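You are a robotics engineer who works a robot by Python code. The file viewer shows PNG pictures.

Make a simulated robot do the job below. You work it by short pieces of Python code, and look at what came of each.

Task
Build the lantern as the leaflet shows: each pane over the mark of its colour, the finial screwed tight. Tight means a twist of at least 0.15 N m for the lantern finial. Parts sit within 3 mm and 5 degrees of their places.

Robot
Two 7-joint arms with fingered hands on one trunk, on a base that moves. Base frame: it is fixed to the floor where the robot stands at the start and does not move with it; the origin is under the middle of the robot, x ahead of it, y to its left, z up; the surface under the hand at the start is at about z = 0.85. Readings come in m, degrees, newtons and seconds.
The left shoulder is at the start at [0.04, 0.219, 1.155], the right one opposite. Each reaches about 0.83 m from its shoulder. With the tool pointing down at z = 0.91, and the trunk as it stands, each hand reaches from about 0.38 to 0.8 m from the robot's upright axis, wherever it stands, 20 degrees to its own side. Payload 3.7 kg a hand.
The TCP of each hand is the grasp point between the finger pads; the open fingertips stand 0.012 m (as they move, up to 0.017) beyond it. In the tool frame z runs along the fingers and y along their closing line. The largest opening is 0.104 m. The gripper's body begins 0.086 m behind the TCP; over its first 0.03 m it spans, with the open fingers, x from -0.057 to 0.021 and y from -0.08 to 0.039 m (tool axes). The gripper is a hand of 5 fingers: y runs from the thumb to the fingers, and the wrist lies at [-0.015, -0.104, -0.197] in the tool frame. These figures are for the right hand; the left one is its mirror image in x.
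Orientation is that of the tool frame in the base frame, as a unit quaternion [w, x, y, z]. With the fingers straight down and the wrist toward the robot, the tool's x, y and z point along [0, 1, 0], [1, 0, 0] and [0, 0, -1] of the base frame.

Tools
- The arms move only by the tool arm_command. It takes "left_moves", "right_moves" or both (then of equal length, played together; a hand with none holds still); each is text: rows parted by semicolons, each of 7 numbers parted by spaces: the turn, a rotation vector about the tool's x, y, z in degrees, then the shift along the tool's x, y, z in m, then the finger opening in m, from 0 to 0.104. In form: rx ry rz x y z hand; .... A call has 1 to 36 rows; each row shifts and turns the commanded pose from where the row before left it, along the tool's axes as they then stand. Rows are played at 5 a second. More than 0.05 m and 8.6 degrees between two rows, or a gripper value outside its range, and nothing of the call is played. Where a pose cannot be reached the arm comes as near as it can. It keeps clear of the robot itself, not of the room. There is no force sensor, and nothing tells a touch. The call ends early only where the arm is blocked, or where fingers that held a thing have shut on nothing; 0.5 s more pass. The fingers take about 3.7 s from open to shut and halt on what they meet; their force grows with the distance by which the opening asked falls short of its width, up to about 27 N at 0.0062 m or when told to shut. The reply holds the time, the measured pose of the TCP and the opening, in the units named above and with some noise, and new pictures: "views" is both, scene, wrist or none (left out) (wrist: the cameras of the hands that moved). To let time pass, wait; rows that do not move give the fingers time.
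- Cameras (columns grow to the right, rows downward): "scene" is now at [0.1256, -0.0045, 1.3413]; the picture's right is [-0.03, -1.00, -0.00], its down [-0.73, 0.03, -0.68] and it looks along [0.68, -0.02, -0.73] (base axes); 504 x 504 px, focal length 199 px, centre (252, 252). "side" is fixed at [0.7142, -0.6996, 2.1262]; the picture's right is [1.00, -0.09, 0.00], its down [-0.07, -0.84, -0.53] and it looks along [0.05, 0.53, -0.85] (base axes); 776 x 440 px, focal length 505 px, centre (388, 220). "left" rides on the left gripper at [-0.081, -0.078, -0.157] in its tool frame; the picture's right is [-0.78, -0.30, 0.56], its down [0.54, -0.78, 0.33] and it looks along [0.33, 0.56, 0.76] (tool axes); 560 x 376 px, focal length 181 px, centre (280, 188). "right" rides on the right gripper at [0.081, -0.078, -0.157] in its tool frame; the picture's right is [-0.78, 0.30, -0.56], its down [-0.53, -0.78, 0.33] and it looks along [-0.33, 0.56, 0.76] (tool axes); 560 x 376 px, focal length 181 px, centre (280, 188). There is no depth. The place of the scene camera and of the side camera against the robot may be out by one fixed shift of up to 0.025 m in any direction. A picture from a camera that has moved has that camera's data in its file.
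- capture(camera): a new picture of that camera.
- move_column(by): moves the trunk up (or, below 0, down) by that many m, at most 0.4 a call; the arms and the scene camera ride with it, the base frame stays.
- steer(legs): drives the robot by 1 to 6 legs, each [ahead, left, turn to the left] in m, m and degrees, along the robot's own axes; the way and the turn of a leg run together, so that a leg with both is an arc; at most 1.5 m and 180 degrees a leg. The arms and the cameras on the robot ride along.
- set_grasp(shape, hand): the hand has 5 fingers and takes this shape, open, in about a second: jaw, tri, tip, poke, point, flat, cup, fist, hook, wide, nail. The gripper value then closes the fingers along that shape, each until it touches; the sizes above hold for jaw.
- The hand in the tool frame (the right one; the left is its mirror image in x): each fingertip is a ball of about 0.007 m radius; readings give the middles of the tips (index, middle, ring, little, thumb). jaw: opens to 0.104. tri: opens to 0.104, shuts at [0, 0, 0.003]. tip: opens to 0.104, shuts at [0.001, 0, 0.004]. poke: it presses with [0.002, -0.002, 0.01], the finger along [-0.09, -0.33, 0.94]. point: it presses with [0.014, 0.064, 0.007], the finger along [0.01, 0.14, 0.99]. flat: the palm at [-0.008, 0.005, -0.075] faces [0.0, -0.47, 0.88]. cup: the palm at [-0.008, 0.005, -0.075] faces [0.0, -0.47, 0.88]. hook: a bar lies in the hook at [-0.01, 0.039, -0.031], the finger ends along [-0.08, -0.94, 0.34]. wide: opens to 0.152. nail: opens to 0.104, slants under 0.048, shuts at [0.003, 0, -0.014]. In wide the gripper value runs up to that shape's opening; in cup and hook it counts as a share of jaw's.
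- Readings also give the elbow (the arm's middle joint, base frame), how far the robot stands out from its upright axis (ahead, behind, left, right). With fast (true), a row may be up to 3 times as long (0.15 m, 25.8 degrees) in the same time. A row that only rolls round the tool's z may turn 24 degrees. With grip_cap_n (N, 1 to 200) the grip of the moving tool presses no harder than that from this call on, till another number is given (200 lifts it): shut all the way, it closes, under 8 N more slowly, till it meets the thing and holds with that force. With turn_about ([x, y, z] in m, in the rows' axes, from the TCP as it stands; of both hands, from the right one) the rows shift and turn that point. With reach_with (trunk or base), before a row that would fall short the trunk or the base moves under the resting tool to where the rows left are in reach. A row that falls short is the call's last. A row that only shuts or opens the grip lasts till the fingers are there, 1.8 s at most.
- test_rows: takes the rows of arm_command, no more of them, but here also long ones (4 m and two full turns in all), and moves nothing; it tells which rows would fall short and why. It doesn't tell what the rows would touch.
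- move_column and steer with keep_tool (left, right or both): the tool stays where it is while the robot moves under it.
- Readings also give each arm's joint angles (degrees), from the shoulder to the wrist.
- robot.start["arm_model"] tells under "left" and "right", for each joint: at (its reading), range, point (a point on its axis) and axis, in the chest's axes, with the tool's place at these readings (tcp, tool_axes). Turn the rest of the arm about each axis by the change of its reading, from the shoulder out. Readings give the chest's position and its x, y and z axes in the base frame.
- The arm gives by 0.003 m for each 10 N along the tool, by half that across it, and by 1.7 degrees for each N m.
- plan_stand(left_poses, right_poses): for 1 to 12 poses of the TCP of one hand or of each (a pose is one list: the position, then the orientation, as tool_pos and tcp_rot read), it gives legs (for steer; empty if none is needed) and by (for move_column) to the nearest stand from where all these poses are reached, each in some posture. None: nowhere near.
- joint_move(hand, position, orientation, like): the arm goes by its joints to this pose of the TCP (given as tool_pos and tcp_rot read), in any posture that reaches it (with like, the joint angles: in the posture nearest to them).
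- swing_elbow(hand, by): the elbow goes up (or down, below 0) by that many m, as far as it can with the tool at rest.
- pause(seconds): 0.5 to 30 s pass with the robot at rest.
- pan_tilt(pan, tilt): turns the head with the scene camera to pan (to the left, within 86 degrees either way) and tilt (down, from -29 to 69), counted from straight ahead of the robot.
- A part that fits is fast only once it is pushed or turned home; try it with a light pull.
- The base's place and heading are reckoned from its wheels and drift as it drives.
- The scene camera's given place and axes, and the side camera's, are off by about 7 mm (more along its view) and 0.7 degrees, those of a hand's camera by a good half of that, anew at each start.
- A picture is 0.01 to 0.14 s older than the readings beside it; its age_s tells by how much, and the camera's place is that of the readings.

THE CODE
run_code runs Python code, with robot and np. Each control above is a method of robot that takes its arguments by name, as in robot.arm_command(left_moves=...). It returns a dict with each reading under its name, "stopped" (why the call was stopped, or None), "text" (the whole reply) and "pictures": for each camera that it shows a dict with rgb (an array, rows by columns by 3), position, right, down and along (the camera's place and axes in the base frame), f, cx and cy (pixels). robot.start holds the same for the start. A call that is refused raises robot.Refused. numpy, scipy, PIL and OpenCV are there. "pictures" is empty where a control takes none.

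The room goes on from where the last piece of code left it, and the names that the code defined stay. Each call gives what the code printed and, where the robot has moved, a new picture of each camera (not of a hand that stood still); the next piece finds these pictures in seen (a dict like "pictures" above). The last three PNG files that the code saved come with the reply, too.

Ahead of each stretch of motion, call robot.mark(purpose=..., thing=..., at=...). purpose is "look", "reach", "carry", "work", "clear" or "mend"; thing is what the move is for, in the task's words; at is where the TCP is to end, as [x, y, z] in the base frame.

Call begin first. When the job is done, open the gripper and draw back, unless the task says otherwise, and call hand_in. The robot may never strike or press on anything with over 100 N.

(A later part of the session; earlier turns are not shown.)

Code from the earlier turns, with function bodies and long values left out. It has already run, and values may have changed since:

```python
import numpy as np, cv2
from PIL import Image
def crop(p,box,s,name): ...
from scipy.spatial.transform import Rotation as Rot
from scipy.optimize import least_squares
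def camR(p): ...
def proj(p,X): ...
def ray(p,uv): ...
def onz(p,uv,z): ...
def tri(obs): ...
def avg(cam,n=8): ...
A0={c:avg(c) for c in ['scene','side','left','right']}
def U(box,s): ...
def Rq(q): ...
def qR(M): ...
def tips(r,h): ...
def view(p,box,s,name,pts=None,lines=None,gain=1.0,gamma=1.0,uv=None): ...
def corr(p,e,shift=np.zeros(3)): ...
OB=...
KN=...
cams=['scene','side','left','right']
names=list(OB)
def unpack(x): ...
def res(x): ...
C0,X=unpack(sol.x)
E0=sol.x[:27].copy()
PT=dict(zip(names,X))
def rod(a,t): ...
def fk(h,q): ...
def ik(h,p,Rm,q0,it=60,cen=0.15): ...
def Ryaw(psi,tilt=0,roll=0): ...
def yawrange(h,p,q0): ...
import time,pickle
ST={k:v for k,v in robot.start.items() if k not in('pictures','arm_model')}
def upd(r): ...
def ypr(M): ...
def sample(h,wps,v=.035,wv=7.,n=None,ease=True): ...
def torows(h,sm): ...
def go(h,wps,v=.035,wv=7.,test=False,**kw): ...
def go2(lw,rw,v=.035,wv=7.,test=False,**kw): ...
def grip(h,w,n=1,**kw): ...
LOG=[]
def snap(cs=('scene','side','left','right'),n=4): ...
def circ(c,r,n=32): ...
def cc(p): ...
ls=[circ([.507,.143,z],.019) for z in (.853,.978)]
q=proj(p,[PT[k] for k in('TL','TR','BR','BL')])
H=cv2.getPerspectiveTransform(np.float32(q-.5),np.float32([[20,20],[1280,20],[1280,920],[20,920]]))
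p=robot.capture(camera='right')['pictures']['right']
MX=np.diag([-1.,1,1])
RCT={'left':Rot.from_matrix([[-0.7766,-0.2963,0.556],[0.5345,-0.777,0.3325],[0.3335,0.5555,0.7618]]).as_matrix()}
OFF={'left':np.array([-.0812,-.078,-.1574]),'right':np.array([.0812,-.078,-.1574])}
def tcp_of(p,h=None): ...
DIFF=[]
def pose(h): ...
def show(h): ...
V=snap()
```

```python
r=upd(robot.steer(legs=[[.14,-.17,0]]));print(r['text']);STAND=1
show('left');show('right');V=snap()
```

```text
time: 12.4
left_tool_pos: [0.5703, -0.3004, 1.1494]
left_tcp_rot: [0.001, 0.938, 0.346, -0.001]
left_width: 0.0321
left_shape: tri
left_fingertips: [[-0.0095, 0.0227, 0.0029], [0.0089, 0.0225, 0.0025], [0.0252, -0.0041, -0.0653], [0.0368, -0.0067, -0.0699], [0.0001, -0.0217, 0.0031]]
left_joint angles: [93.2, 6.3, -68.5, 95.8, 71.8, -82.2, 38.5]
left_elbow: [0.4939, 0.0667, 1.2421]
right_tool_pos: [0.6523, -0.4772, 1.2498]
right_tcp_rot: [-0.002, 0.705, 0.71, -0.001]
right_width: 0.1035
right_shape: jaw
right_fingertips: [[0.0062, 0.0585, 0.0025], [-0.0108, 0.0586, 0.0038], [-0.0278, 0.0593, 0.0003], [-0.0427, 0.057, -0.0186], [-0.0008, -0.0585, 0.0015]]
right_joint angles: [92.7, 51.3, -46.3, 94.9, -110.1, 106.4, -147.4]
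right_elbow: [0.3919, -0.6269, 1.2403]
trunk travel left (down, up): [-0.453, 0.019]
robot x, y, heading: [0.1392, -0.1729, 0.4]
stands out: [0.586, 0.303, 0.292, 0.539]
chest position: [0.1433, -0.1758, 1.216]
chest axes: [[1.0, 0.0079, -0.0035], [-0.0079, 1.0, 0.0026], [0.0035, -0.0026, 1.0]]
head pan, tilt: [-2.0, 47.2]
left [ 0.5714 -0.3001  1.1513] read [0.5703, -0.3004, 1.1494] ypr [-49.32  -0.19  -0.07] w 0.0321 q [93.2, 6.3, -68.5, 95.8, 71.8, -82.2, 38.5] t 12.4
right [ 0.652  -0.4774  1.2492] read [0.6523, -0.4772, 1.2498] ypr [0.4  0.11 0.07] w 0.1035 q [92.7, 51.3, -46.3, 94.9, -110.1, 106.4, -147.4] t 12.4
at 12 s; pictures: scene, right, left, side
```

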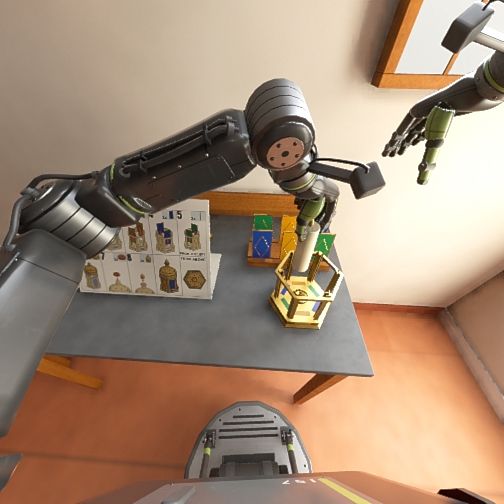

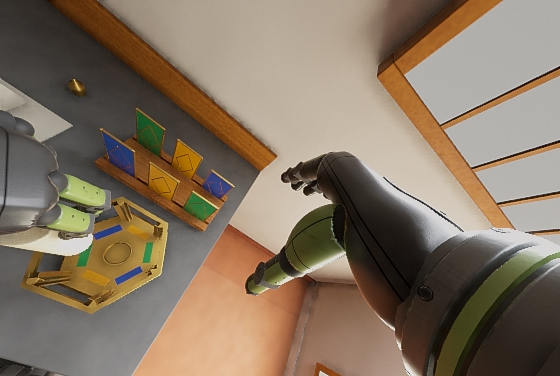

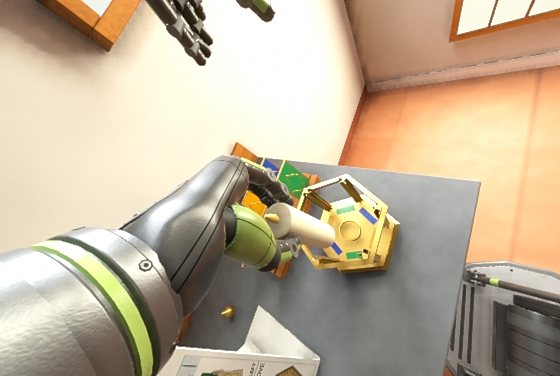

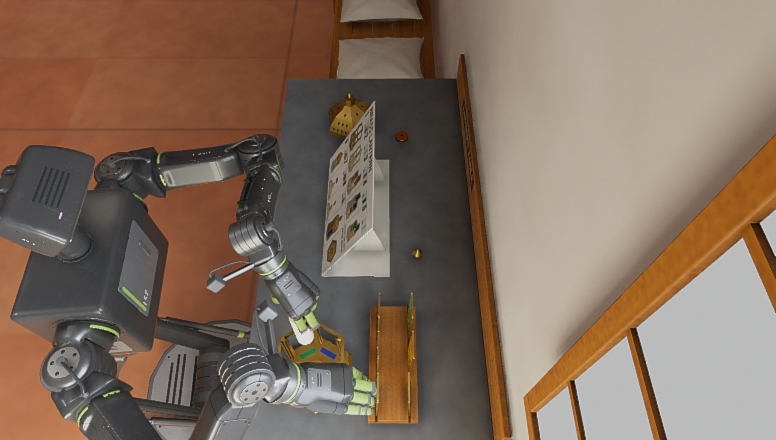

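```python
view(V['right'],(15,185,180,320),7,'a.png',gamma=.8)
view(V['left'],(265,165,405,285),8,'b.png')
view(V['scene'],(240,205,350,335),8,'c.png')
print([(p['id'],p['cam'],p['stand']) for p in LOG])
```

```text
[(0, 'scene', 0), (1, 'side', 0), (2, 'left', 0), (3, 'right', 0), (4, 'scene', 0), (5, 'side', 0), (6, 'left', 0), (7, 'scene', 0), (8, 'side', 0), (9, 'left', 0), (10, 'scene', 0), (11, 'side', 0), (12, 'left', 0), (13, 'right', 0), (14, 'scene', 1), (15, 'side', 1), (16, 'left', 1), (17, 'right', 1)]
at 12 s; pictures: a.png, b.png, c.png
```

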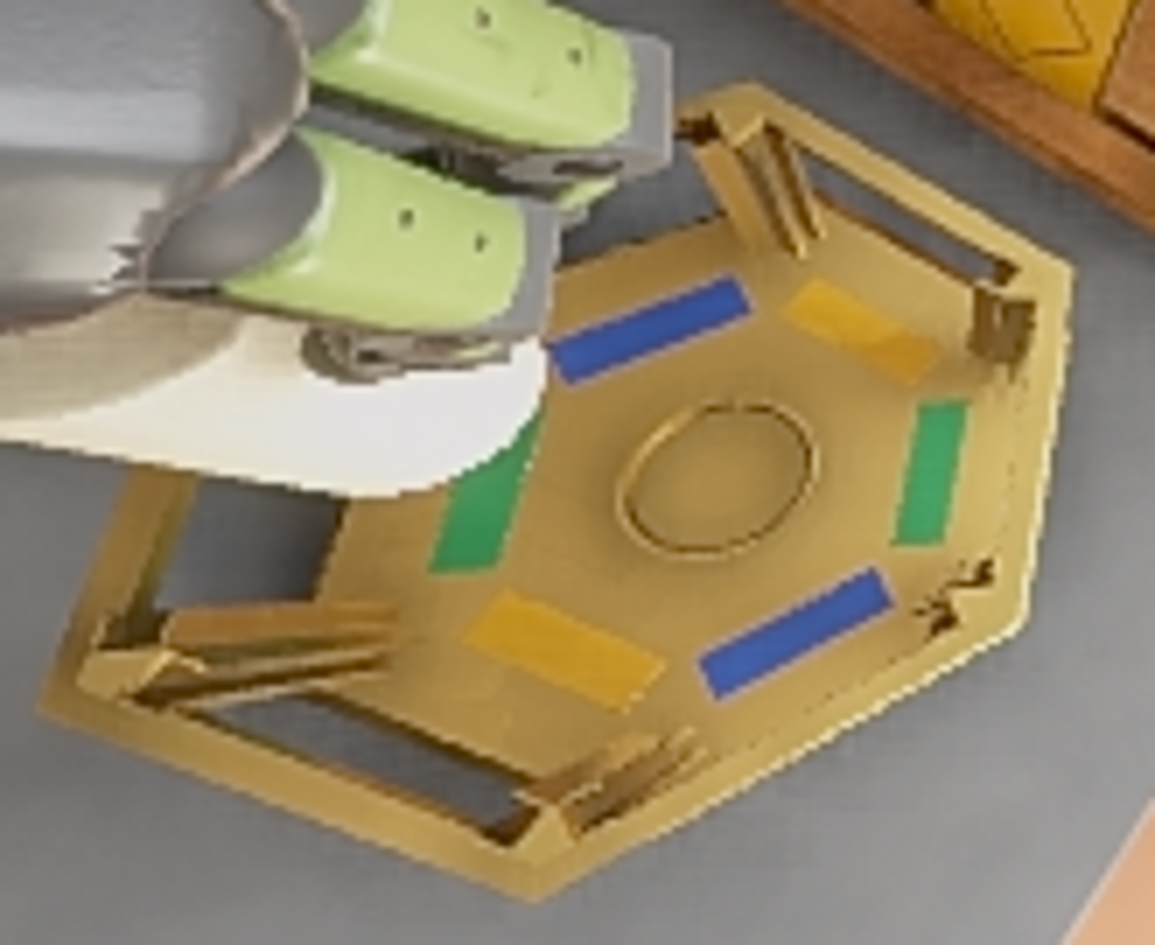

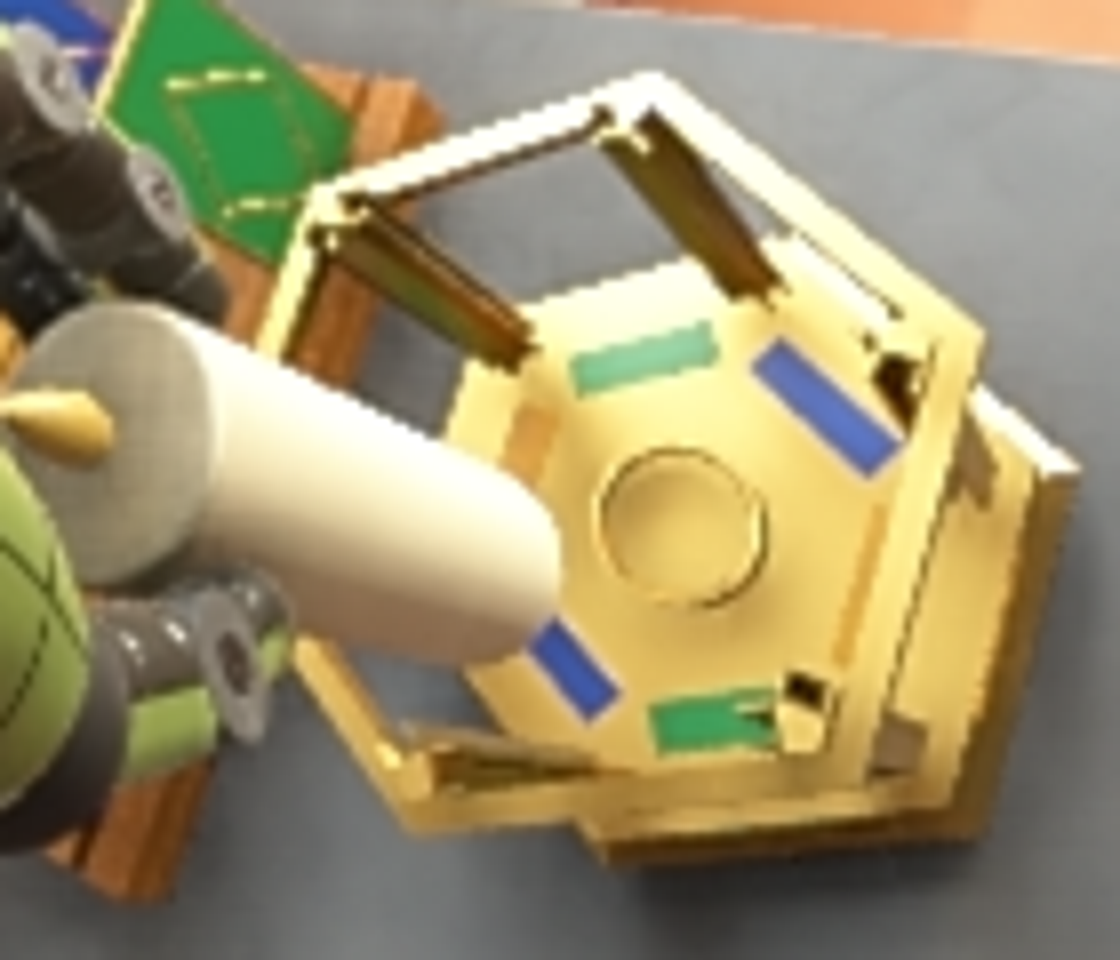

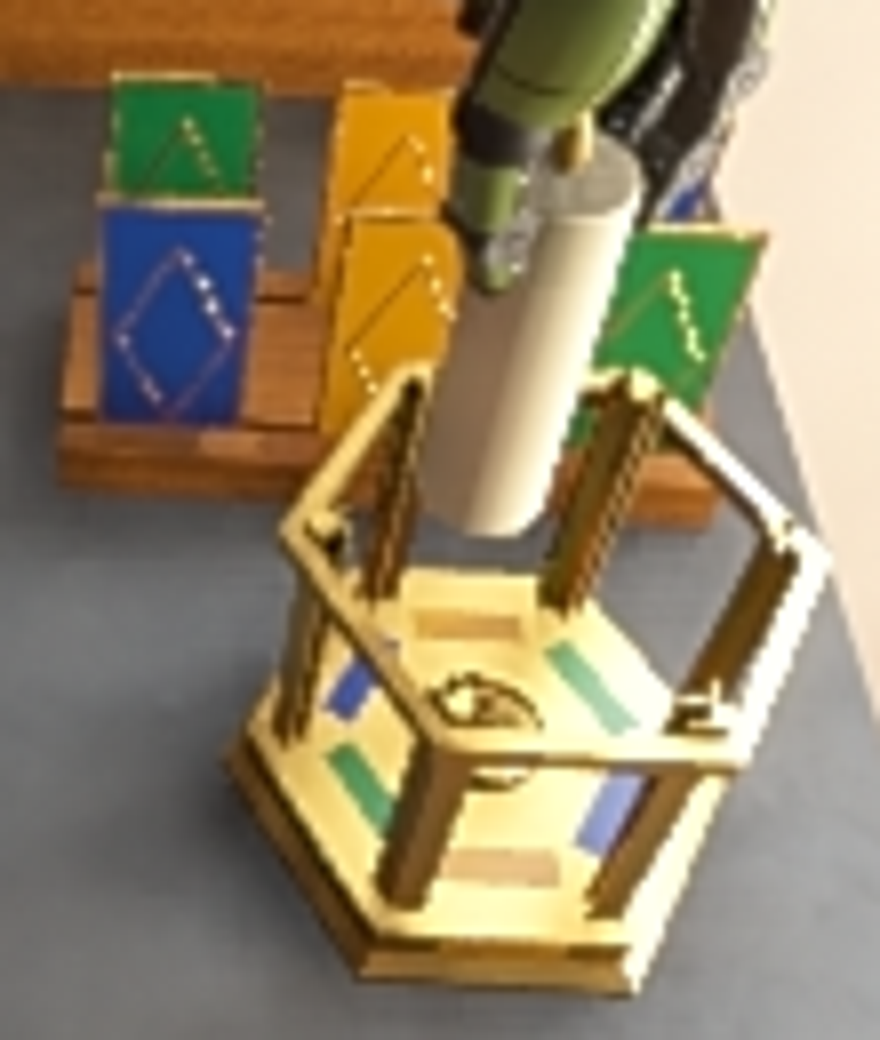

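```python
def Rz(a): return Rot.from_euler('z',a,degrees=True).as_matrix()
def lpt(Lp,k,r,t,z): return np.array([Lp[0],Lp[1],0])+Rz(Lp[2]+60*k)@np.array([r,t,z])
def lmodel(Lp):
    cx,cy,a,zf,zt,ro,m1,m2,mh=Lp[:9];o={}
    for k in range(6):
        c,s=np.cos(np.radians(a+60*k)),np.sin(np.radians(a+60*k))
        f=lambda r,t,z:np.array([cx+c*r-s*t,cy+s*r+c*t,z])
        o['ring%d'%k]=f(ro,ro*np.tan(np.pi/6),zt)
        for j,(r,t) in enumerate([(m1,mh),(m2,mh),(m2,-mh),(m1,-mh)]):o['m%d%d'%(k,j)]=f(r,t,zf)
    o['socket']=np.array([cx,cy,zf+.001]);return o
OBS=[]
for n,d in OB.items():
    for c,u in d.items():OBS.append((cams.index(c),n,u,.5))
KNO=[(cams.index(c),X,u,1.) for c,X,u in KN]
PAR={'L':np.array([.5767,-.333,-4.6,.883,1.005,.0755,.041,.055,.023]),'shift':E0[24:27].copy(),'st0':np.zeros(3)}
for i,c in enumerate(cams):PAR['e'+c]=E0[6*i:6*i+6].copy()
for n in names:
    if n not in lmodel(PAR['L']):PAR['p'+n]=PT[n].copy()
REF=1
def cc(p,PAR_=None,own=True):
    P_=PAR_ or PAR;c=p['cam']
    e=P_['e'+c]+(P_.get('i%d'%p['id'],0) if own else 0)
    q=corr(p,e,P_['shift'] if c in('scene','side') else np.zeros(3))
    s=0 if c=='side' else p['stand']
    if s!=REF and 'st%d'%s in P_:
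        t=P_['st%d'%s];M=Rot.from_rotvec([0,0,t[2]]).as_matrix();o=np.array([.577,-.333,0])
        q['position']=M@(q['position']-o)+o+[t[0],t[1],0]
        for k in('right','down','along'):q[k]=M@q[k]
    return q
def addL(i,box,s,pts,sig=.35):
    m=lmodel(PAR['L']);q=proj(cc(LOG[i]),list(m.values()));ks=list(m)
    us=[U(box,s)(*x) for x in pts]
    off=np.median([u-q[np.argmin(np.linalg.norm(q-u,axis=1))] for u in us],0)
    for u in us:
        j=np.argmin(np.linalg.norm(q+off-u,axis=1));OBS.append((i,ks[j],u,sig))
        if np.linalg.norm(q[j]+off-u)>2.5:print('far',i,ks[j],u-q[j])
def addP(i,box,s,d,sig=.4):
    for n,x in d.items():OBS.append((i,n,U(box,s)(*x),sig))
addL(17,(15,185),7,[(755,80),(1075,265),(1027,627),(537,905),(37,712),(730,273),(753,312),(570,387),(548,347),(922,402),(970,398),(942,546),(892,545),(876,566),(894,604),(720,703),(697,660),(510,588),(668,665),(625,713),(462,636),(428,572),(497,571),(820,278),(783,313),(912,383),(943,350),(718,480)])
addL(16,(265,165),8,[(650,68),(985,330),(410,833),(313,188),(567,357),(710,320),(721,360),(580,397),(781,336),(903,446),(871,479),(749,369),(555,617),(622,691),(590,722),(647,708),(657,756),(680,527)])
addL(14,(240,205),8,[(280,533),(440,748),(832,555),(397,368),(545,648),(567,640),(640,725),(617,735),(447,845),(558,850),(560,885),(447,880),(326,757),(348,742)])
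addP(14,(240,205),8,dict(bL=(100,200),bR=(265,205),gL=(113,76),gR=(263,82),aL=(340,212),g2R=(770,232),a2L=(338,84)))
addL(3,(170,90),6,[(335,680),(345,708),(270,742),(445,773),(472,773),(472,866),(445,864),(437,883),(452,907),(385,950),(366,930),(660,880),(648,648)])
addL(1,(260,280),6,[(238,455),(328,403),(342,428),(252,480),(376,401),(460,452),(446,478),(360,427),(207,492),(243,492),(235,600),(198,600),(345,667),(438,612),(452,638),(358,695)])
pp=[v for k,v in PAR.items() if k[0]=='p']
view(cc(LOG[17]),(55,70,245,240),6,'a.png',pp)
view(cc(LOG[12]),(225,100,365,205),8,'b.png',pp)
view(cc(LOG[13]),(110,55,295,275),5,'c.png',pp)
```

```text
far 17 m30 [-1.6195  0.9188]
far 17 m31 [-1.3469  0.4828]
far 16 m13 [2.8014 6.7651]
far 16 m23 [0.1065 1.7359]
far 3 m42 [ 3.2815 -1.3043]
at 12 s; pictures: a.png, b.png, c.png
```

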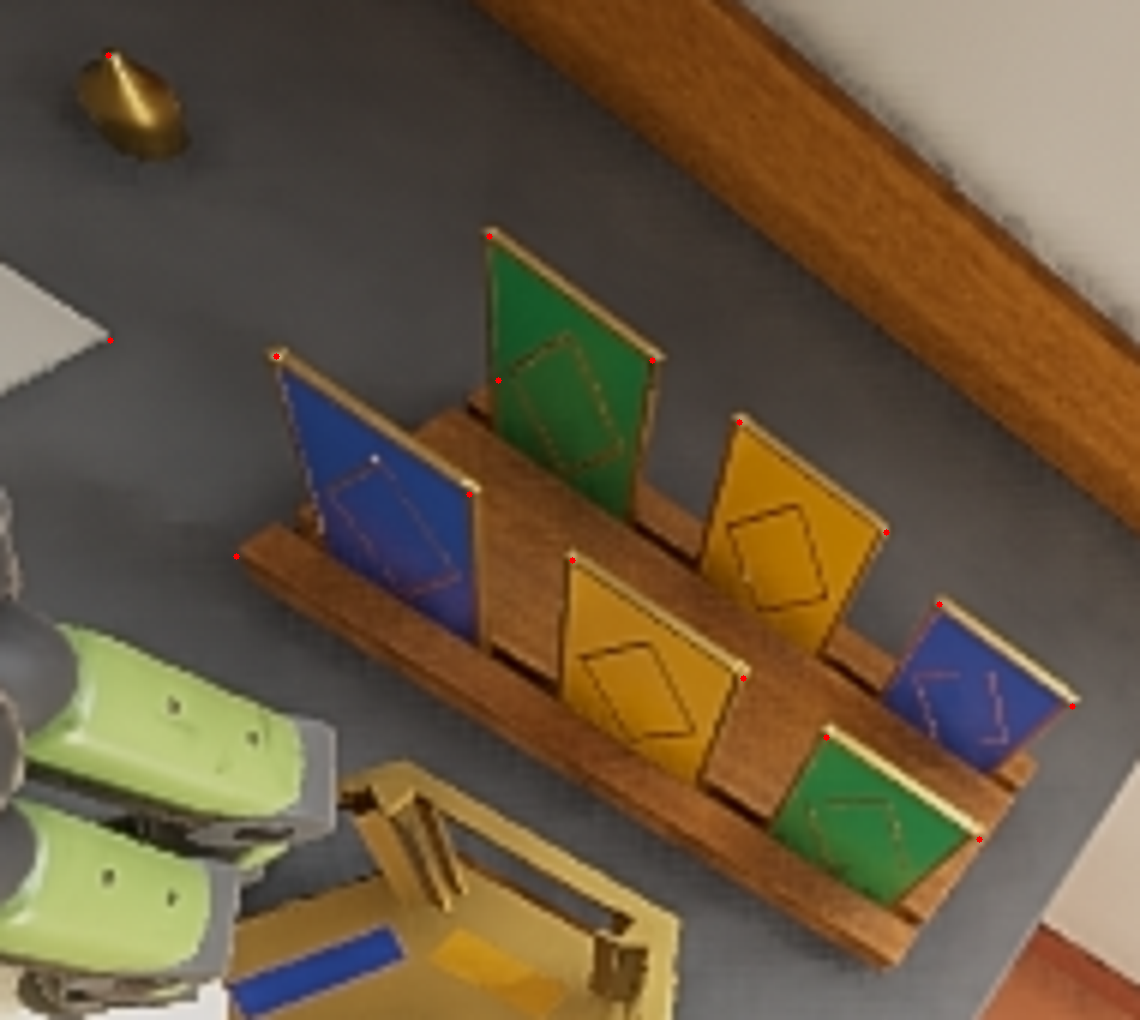

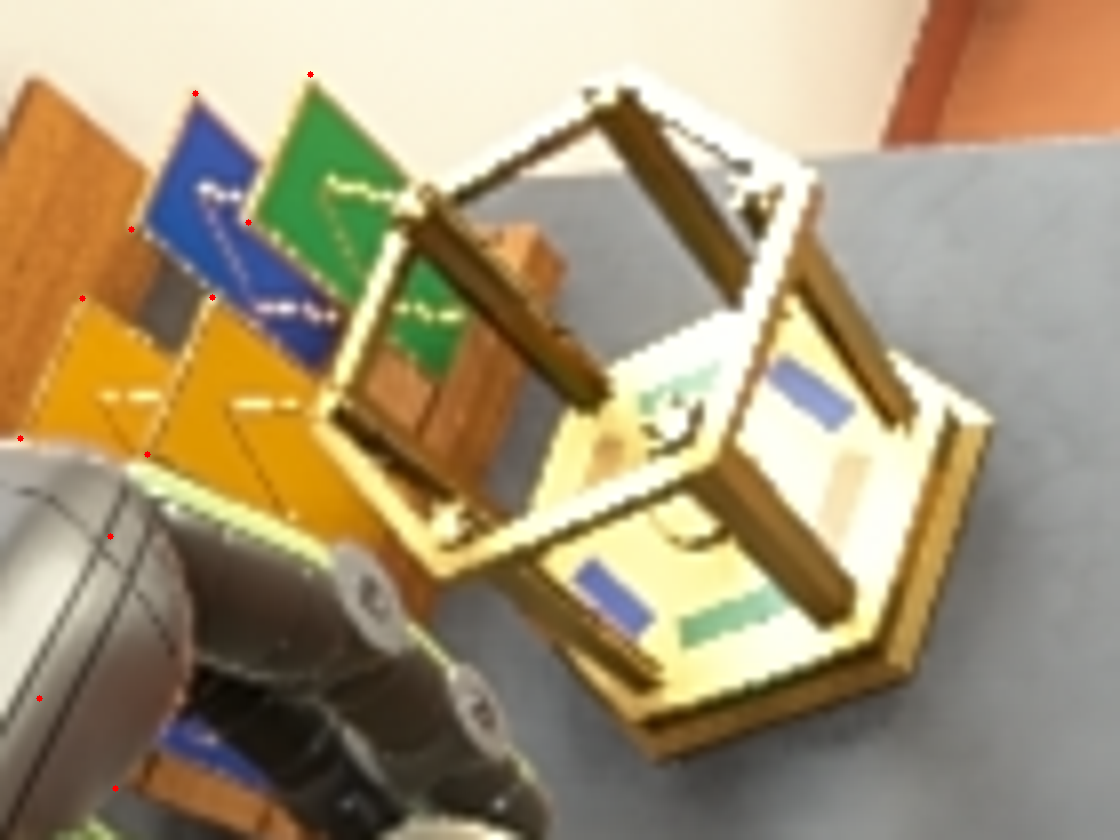

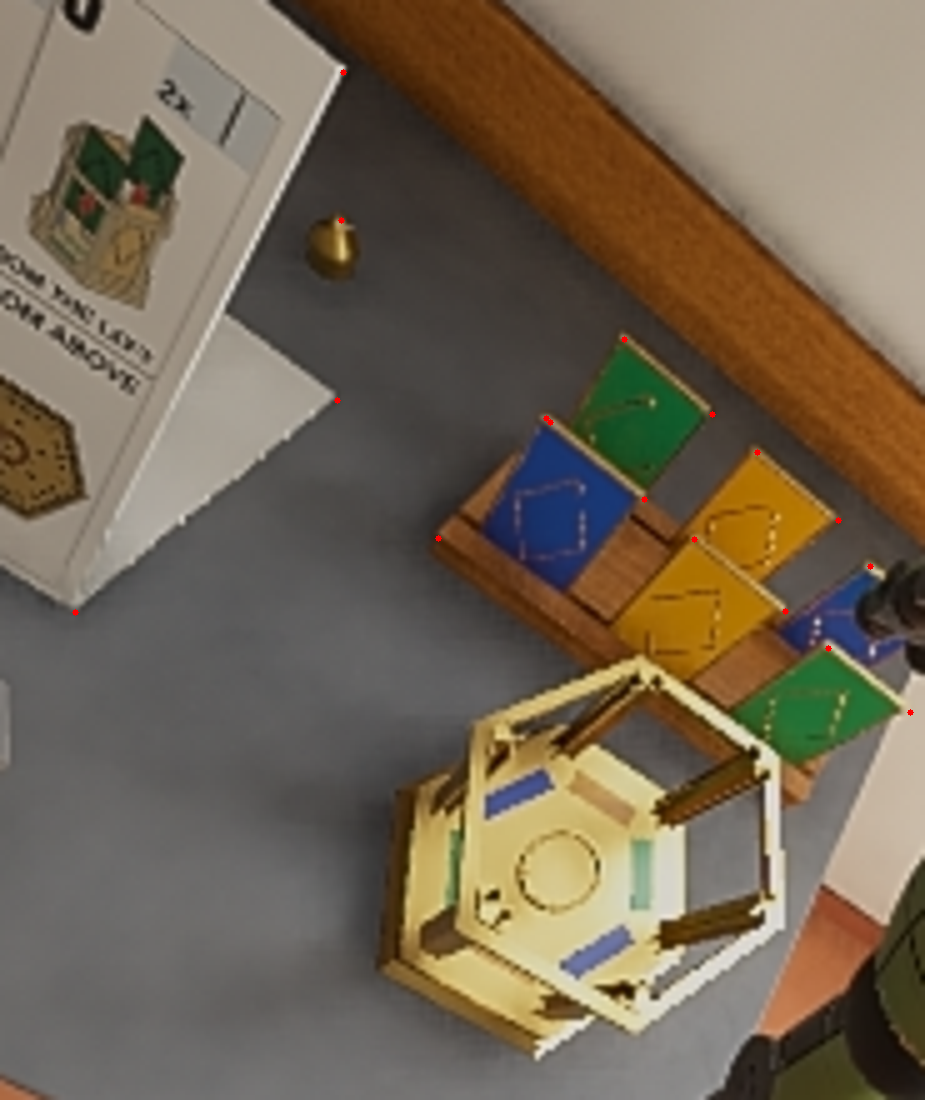

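```python
addP(17,(55,70),6,dict(bL=(277,352),bR=(477,489),gL=(489,231),gR=(660,357),aL=(572,555),aR=(746,671),a2L=(739,417),a2R=(888,528),b2L=(941,600),b2R=(1077,700),g2L=(829,730),g2R=(982,834),rackc=(236,553),foot=(112,337),fintip=(111,50)))
addP(12,(225,100),8,dict(b2R=(196,93),b2L=(135,228),g2R=(312,74),g2L=(248,222),aR=(212,297),aL=(148,455),a2R=(84,298)),.6)
addL(12,(225,100),8,[(312,418),(440,575),(715,455),(815,178),(570,577),(594,556),(656,616),(678,622),(682,648),(785,355),(857,408),(835,432)],.5)
addP(13,(110,55),5,dict(TR=(345,68),foot=(338,397),BR=(76,610),bL=(547,417),bR=(646,496),gL=(624,335),gR=(714,411),a2L=(758,449),a2R=(839,517),aL=(694,535),aR=(786,608),g2L=(829,644),rackc=(438,536)),.5)
addL(13,(110,55),5,[(640,655),(472,722),(455,925),(638,1035),(785,922),(559,871),(545,768),(553,790),(484,818),(632,840),(652,840),(650,909),(630,908),(623,926),(635,944),(576,979),(560,963)],.45)
from scipy.sparse import lil_matrix
EXTRA=[]
def BA(verbose=True):
    ids=sorted({o[0] for o in OBS})
    for i in ids:
        if LOG[i]['cam']!='side':PAR.setdefault('i%d'%i,np.zeros(6))
    keys=list(PAR);sl={};n=0
    for k in keys:sl[k]=slice(n,n+len(PAR[k]));n+=len(PAR[k])
    x0=np.concatenate([PAR[k] for k in keys])
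    G={i:[o for o in OBS if o[0]==i] for i in ids}
    def res(x):
        Q={k:x[sl[k]] for k in keys};m=lmodel(Q['L']);o=[]
        for i,g in G.items():
            X=np.array([m[a[1]] if a[1] in m else Q['p'+a[1]] for a in g])
            o.append(((proj(cc(LOG[i],Q),X)-[a[2] for a in g])/np.array([a[3] for a in g])[:,None]).ravel())
        for i,X,u,s in KNO:o.append((proj(cc(LOG[i],Q,False),X if LOG[i]['stand']==REF else toW(X,LOG[i]['stand'],Q))[0]-u)/s)
        for c in cams:
            k=1 if c in('scene','side') else .6
            o.append(Q['e'+c]/np.r_[[.005*k]*3,[np.radians(.5)*k]*3])
        o.append(Q['shift']/.015)
        for k in keys:
            if k[0]=='i':o.append(Q[k]/np.r_[[.0005]*3,[np.radians(.07)]*3])
            if k[:2]=='st':o.append(Q[k]/[.005,.005,.01])
        for f in EXTRA:o.append(np.ravel(f(Q)))
        return np.concatenate(o)
    xs=np.full(n,.001);xs[sl['L'].start+2]=.1
    s=least_squares(res,x0,loss='soft_l1',f_scale=2,x_scale=xs,max_nfev=15)
    sd_=np.sqrt(np.diag(np.linalg.pinv(s.jac.T@s.jac)))
    for k in keys:PAR[k]=s.x[sl[k]]
    if verbose:
        print('rms',np.std(s.fun))
        for k in keys:
            if k[0] not in 'ip':print(k,PAR[k],'+-',sd_[sl[k]])
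def reassoc():
    m=lmodel(PAR['L']);ks=list(m)
    for j,(i,n,u,s) in enumerate(OBS):
        if n in m:
            q=proj(cc(LOG[i]),list(m.values()));d=np.linalg.norm(q-u,axis=1);k=ks[np.argmin(d)]
            if k!=n or d.min()>1.2:print(i,n,k,d.min())
            OBS[j]=(i,k,u,s)
t=time.time();BA(False);reassoc();BA();print(time.time()-t)
for k in PAR:
    if k[0]=='p':print(k,PAR[k])
```

```text
Traceback (most recent call last):
  File "code17", line 47, in <module>
    t=time.time();BA(False);reassoc();BA();print(time.time()-t)
                  ~~^^^^^^^
  File "code17", line 33, in BA
    s=least_squares(res,x0,loss='soft_l1',f_scale=2,x_scale=xs,max_nfev=15)
  File "code17", line 22, in res
    for i,X,u,s in KNO:o.append((proj(cc(LOG[i],Q,False),X if LOG[i]['stand']==REF else toW(X,LOG[i]['stand'],Q))[0]-u)/s)
                                                                                        ^^^
NameError: name 'toW' is not defined
at 12 s; pictures: none, as the robot has not moved
```

```python
def toW(X,s,Q=None):
    Q=Q or PAR
    if s==REF:return np.array(X)
    t=Q['st%d'%s];o=np.array([.577,-.333,0]);return Rot.from_rotvec([0,0,t[2]]).as_matrix()@(np.array(X)-o)+o+[t[0],t[1],0]
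t=time.time();BA(False);reassoc();BA();print(time.time()-t)
for k in PAR:
    if k[0]=='p':print(k,PAR[k])
```

```text
0 ring0 ring0 2.051446847086494
17 socket socket 1.2209800681043284
16 m13 m13 6.726013738571169
3 m10 m10 1.9275815709950495
3 m42 m42 2.845005993467447
3 m43 m43 1.648102106074487
12 ring0 ring0 1.6618455161958263
13 m42 m42 1.2467131814255332
rms 1.2057728158046626
L [ 0.5796 -0.3339 -4.2367  0.8809  1.0039  0.0761  0.0443  0.0572  0.0213] +- [0.0011 0.0009 0.1603 0.0021 0.0016 0.0003 0.0002 0.0002 0.0001]
shift [0.01   0.0017 0.0149] +- [0.0041 0.004  0.0041]
st0 [ 0.0002 -0.0004  0.0025] +- [0.0009 0.0009 0.0019]
escene [-0.0009  0.0021  0.0011  0.002   0.0062 -0.0067] +- [0.0039 0.0041 0.0039 0.0032 0.0031 0.0022]
eside [ 0.0018 -0.0015 -0.0037 -0.001  -0.0017 -0.0018] +- [0.0041 0.0039 0.0041 0.0024 0.0029 0.0028]
eleft [-0.0043  0.0006 -0.0038  0.0072 -0.005  -0.0098] +- [0.001  0.001  0.0013 0.0025 0.0023 0.0022]
eright [ 0.0023  0.0005  0.0024  0.0029 -0.0018  0.0032] +- [0.0009 0.0008 0.0013 0.0023 0.0018 0.002 ]
3.942173719406128
pbL [ 0.7475 -0.1927  1.0052]
pbR [ 0.7409 -0.2561  1.0057]
pgL [ 0.8261 -0.1994  1.0057]
pgR [ 0.8201 -0.2631  1.0065]
paL [ 0.7388 -0.2884  1.0043]
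paR [ 0.7327 -0.3526  1.0059]
pa2L [ 0.8177 -0.2958  1.0062]
pa2R [ 0.8129 -0.3595  1.0054]
pb2L [ 0.7988 -0.3907  1.0043]
pb2R [ 0.7931 -0.4556  1.0033]
pg2L [ 0.7298 -0.3856  1.0041]
pg2R [ 0.7246 -0.45    1.0036]
prackc [ 0.7233 -0.1741  0.8791]
prackb [ 0.8429 -0.1845  0.8813]
pTL [0.7744 0.3434 1.1183]
pTR [ 0.7405 -0.0745  1.1171]
pBR [ 0.5921 -0.0618  0.8553]
pBL [0.6238 0.356  0.86  ]
pfoot [ 0.7826 -0.0775  0.8536]
pfintip [ 0.866  -0.0214  0.8992]
pwick [0.5082 0.1426 0.9957]
pcandletop [0.5059 0.1425 0.9781]
pstud [0.7022 0.5062 0.9946]
at 12 s; pictures: none, as the robot has not moved
```

```python
def prune(th=1.6):
    m=lmodel(PAR['L']);keep=[]
    for o in OBS:
        X=m[o[1]] if o[1] in m else PAR['p'+o[1]];d=np.linalg.norm(proj(cc(LOG[o[0]]),X)[0]-o[2])
        if d<th:keep.append(o)
        else:print('drop',o[0],o[1],round(d,1))
    OBS[:]=keep
prune();BA()
def llines(Lp=None):
    Lp=PAR['L'] if Lp is None else Lp;m=lmodel(Lp)
    return [[m['ring%d'%(k%6)] for k in range(7)]]+[[m['m%d%d'%(k,j%4)] for j in range(5)] for k in range(6)]+[circ(m['socket'],.0205)]
p,M=tcp_of(V['left'])
cl=[circ(p+[0,0,z],.018) for z in(.016,-.108)]
view(cc(V['right']),(0,185,180,320),6,'a.png',lines=llines()+cl,gamma=.8)
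view(cc(V['left']),(255,165,405,285),8,'b.png',lines=llines()+cl)
Image.fromarray(np.hstack([view(cc(V['scene']),(265,210,350,335),8,None,lines=llines()+cl),view(cc(V['side']),(280,295,340,420),8,None,lines=cl)])).save('c.png')
```

```text
drop 3 rackc 1.9
drop 0 ring0 2.1
drop 16 m13 6.7
drop 3 m10 1.9
drop 3 m42 2.8
drop 3 m43 1.6
drop 12 ring0 1.7
rms 0.7376071020531385
L [ 0.5796 -0.3338 -4.2174  0.8805  1.0038  0.0761  0.0444  0.0573  0.0215] +- [0.0011 0.0009 0.1601 0.0021 0.0016 0.0003 0.0002 0.0002 0.0001]
shift [0.0097 0.0017 0.0149] +- [0.0041 0.004  0.0041]
st0 [ 0.0004 -0.0007  0.0026] +- [0.0009 0.0009 0.0019]
escene [-0.0008  0.002   0.0012  0.0023  0.006  -0.0064] +- [0.0039 0.004  0.0039 0.0032 0.0031 0.0022]
eside [ 0.0016 -0.0015 -0.0037 -0.0009 -0.0015 -0.0022] +- [0.0041 0.0039 0.0041 0.0024 0.0029 0.0028]
eleft [-0.0042  0.0003 -0.0039  0.0063 -0.005  -0.0098] +- [0.001  0.001  0.0013 0.0025 0.0023 0.0022]
eright [ 0.0023  0.0005  0.0026  0.0033 -0.002   0.003 ] +- [0.0009 0.0008 0.0013 0.0023 0.0018 0.002 ]
at 12 s; pictures: a.png, b.png, c.png
```

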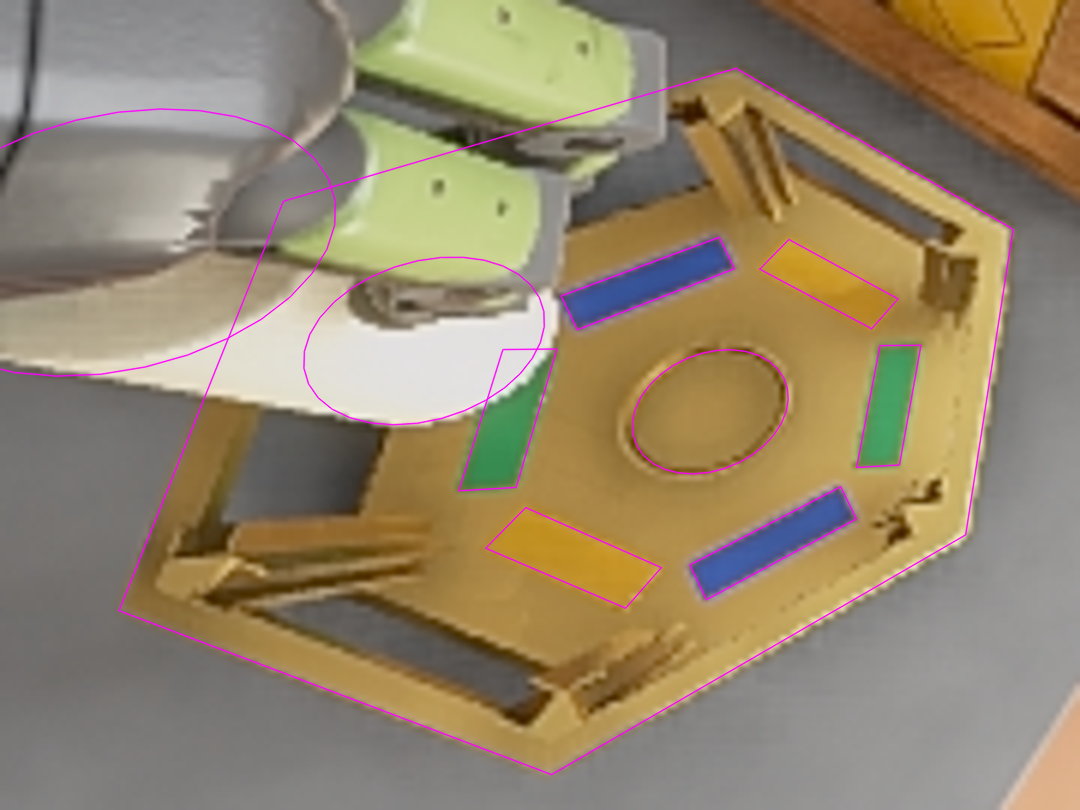

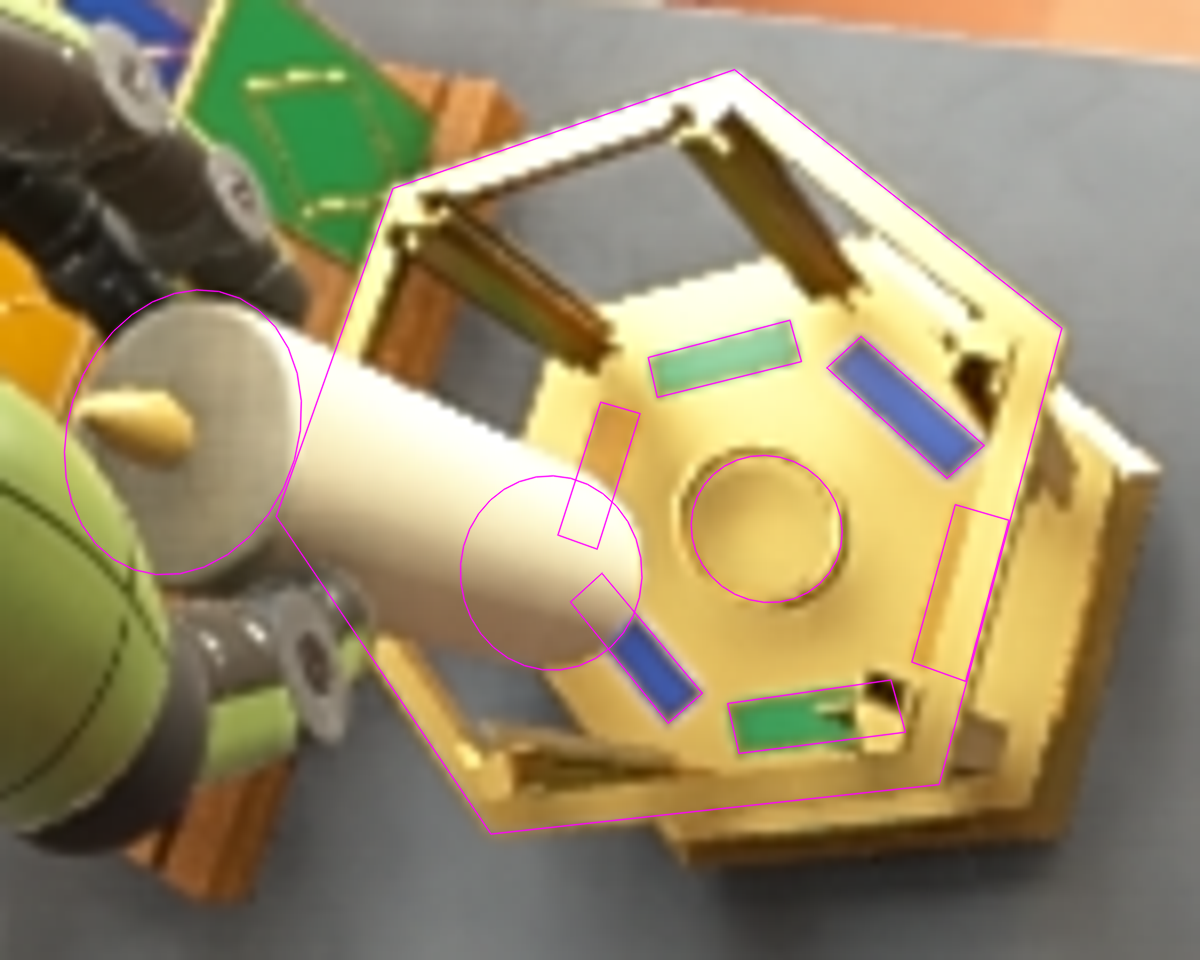

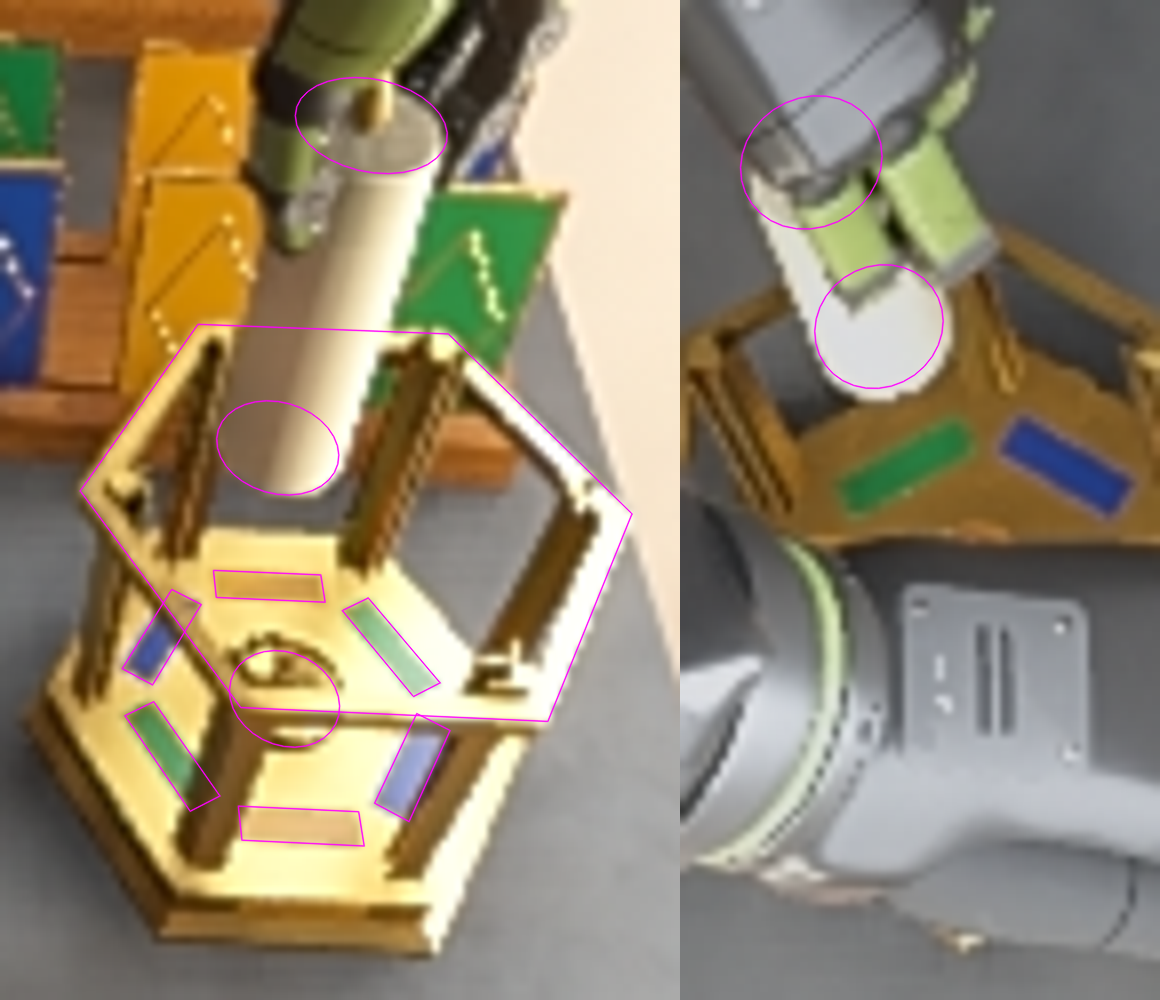

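```python
_lm=lmodel
def lmodel(Lp):
    o=_lm(Lp);o['socket']=o['socket']+[0,0,.004];return o
BA(False);Lp=PAR['L'];print(Lp)
go('left',[([Lp[0]-.0005,Lp[1],1.12],Ryaw(-50),.025),([Lp[0]-.0005,Lp[1],1.008],Ryaw(-50),.025)],v=.025)
V=snap();p,M=tcp_of(V['left'])
cl=[circ(p+[0,0,z],.018) for z in(.016,-.108)]
view(cc(V['right']),(15,185,180,320),6,'a.png',lines=llines()+cl,gamma=.8)
view(cc(V['left']),(255,165,405,305),8,'b.png',lines=llines()+cl)
view(cc(V['scene']),(265,240,350,335),10,'c.png',lines=llines()+cl)
```

```text
[ 0.5797 -0.3339 -4.2083  0.8801  1.0037  0.0761  0.0444  0.0573  0.0215]
left [ 0.5771 -0.3312  1.0076] read [0.5799, -0.3301, 1.0064] ypr [-49.91  -0.08  -0.21] w 0.0321 q [79.8, 3.7, -80.7, 93.9, 56.9, -70.0, 40.7] t 15.2
at 15 s; pictures: scene, left, side, a.png, b.png, c.png
```

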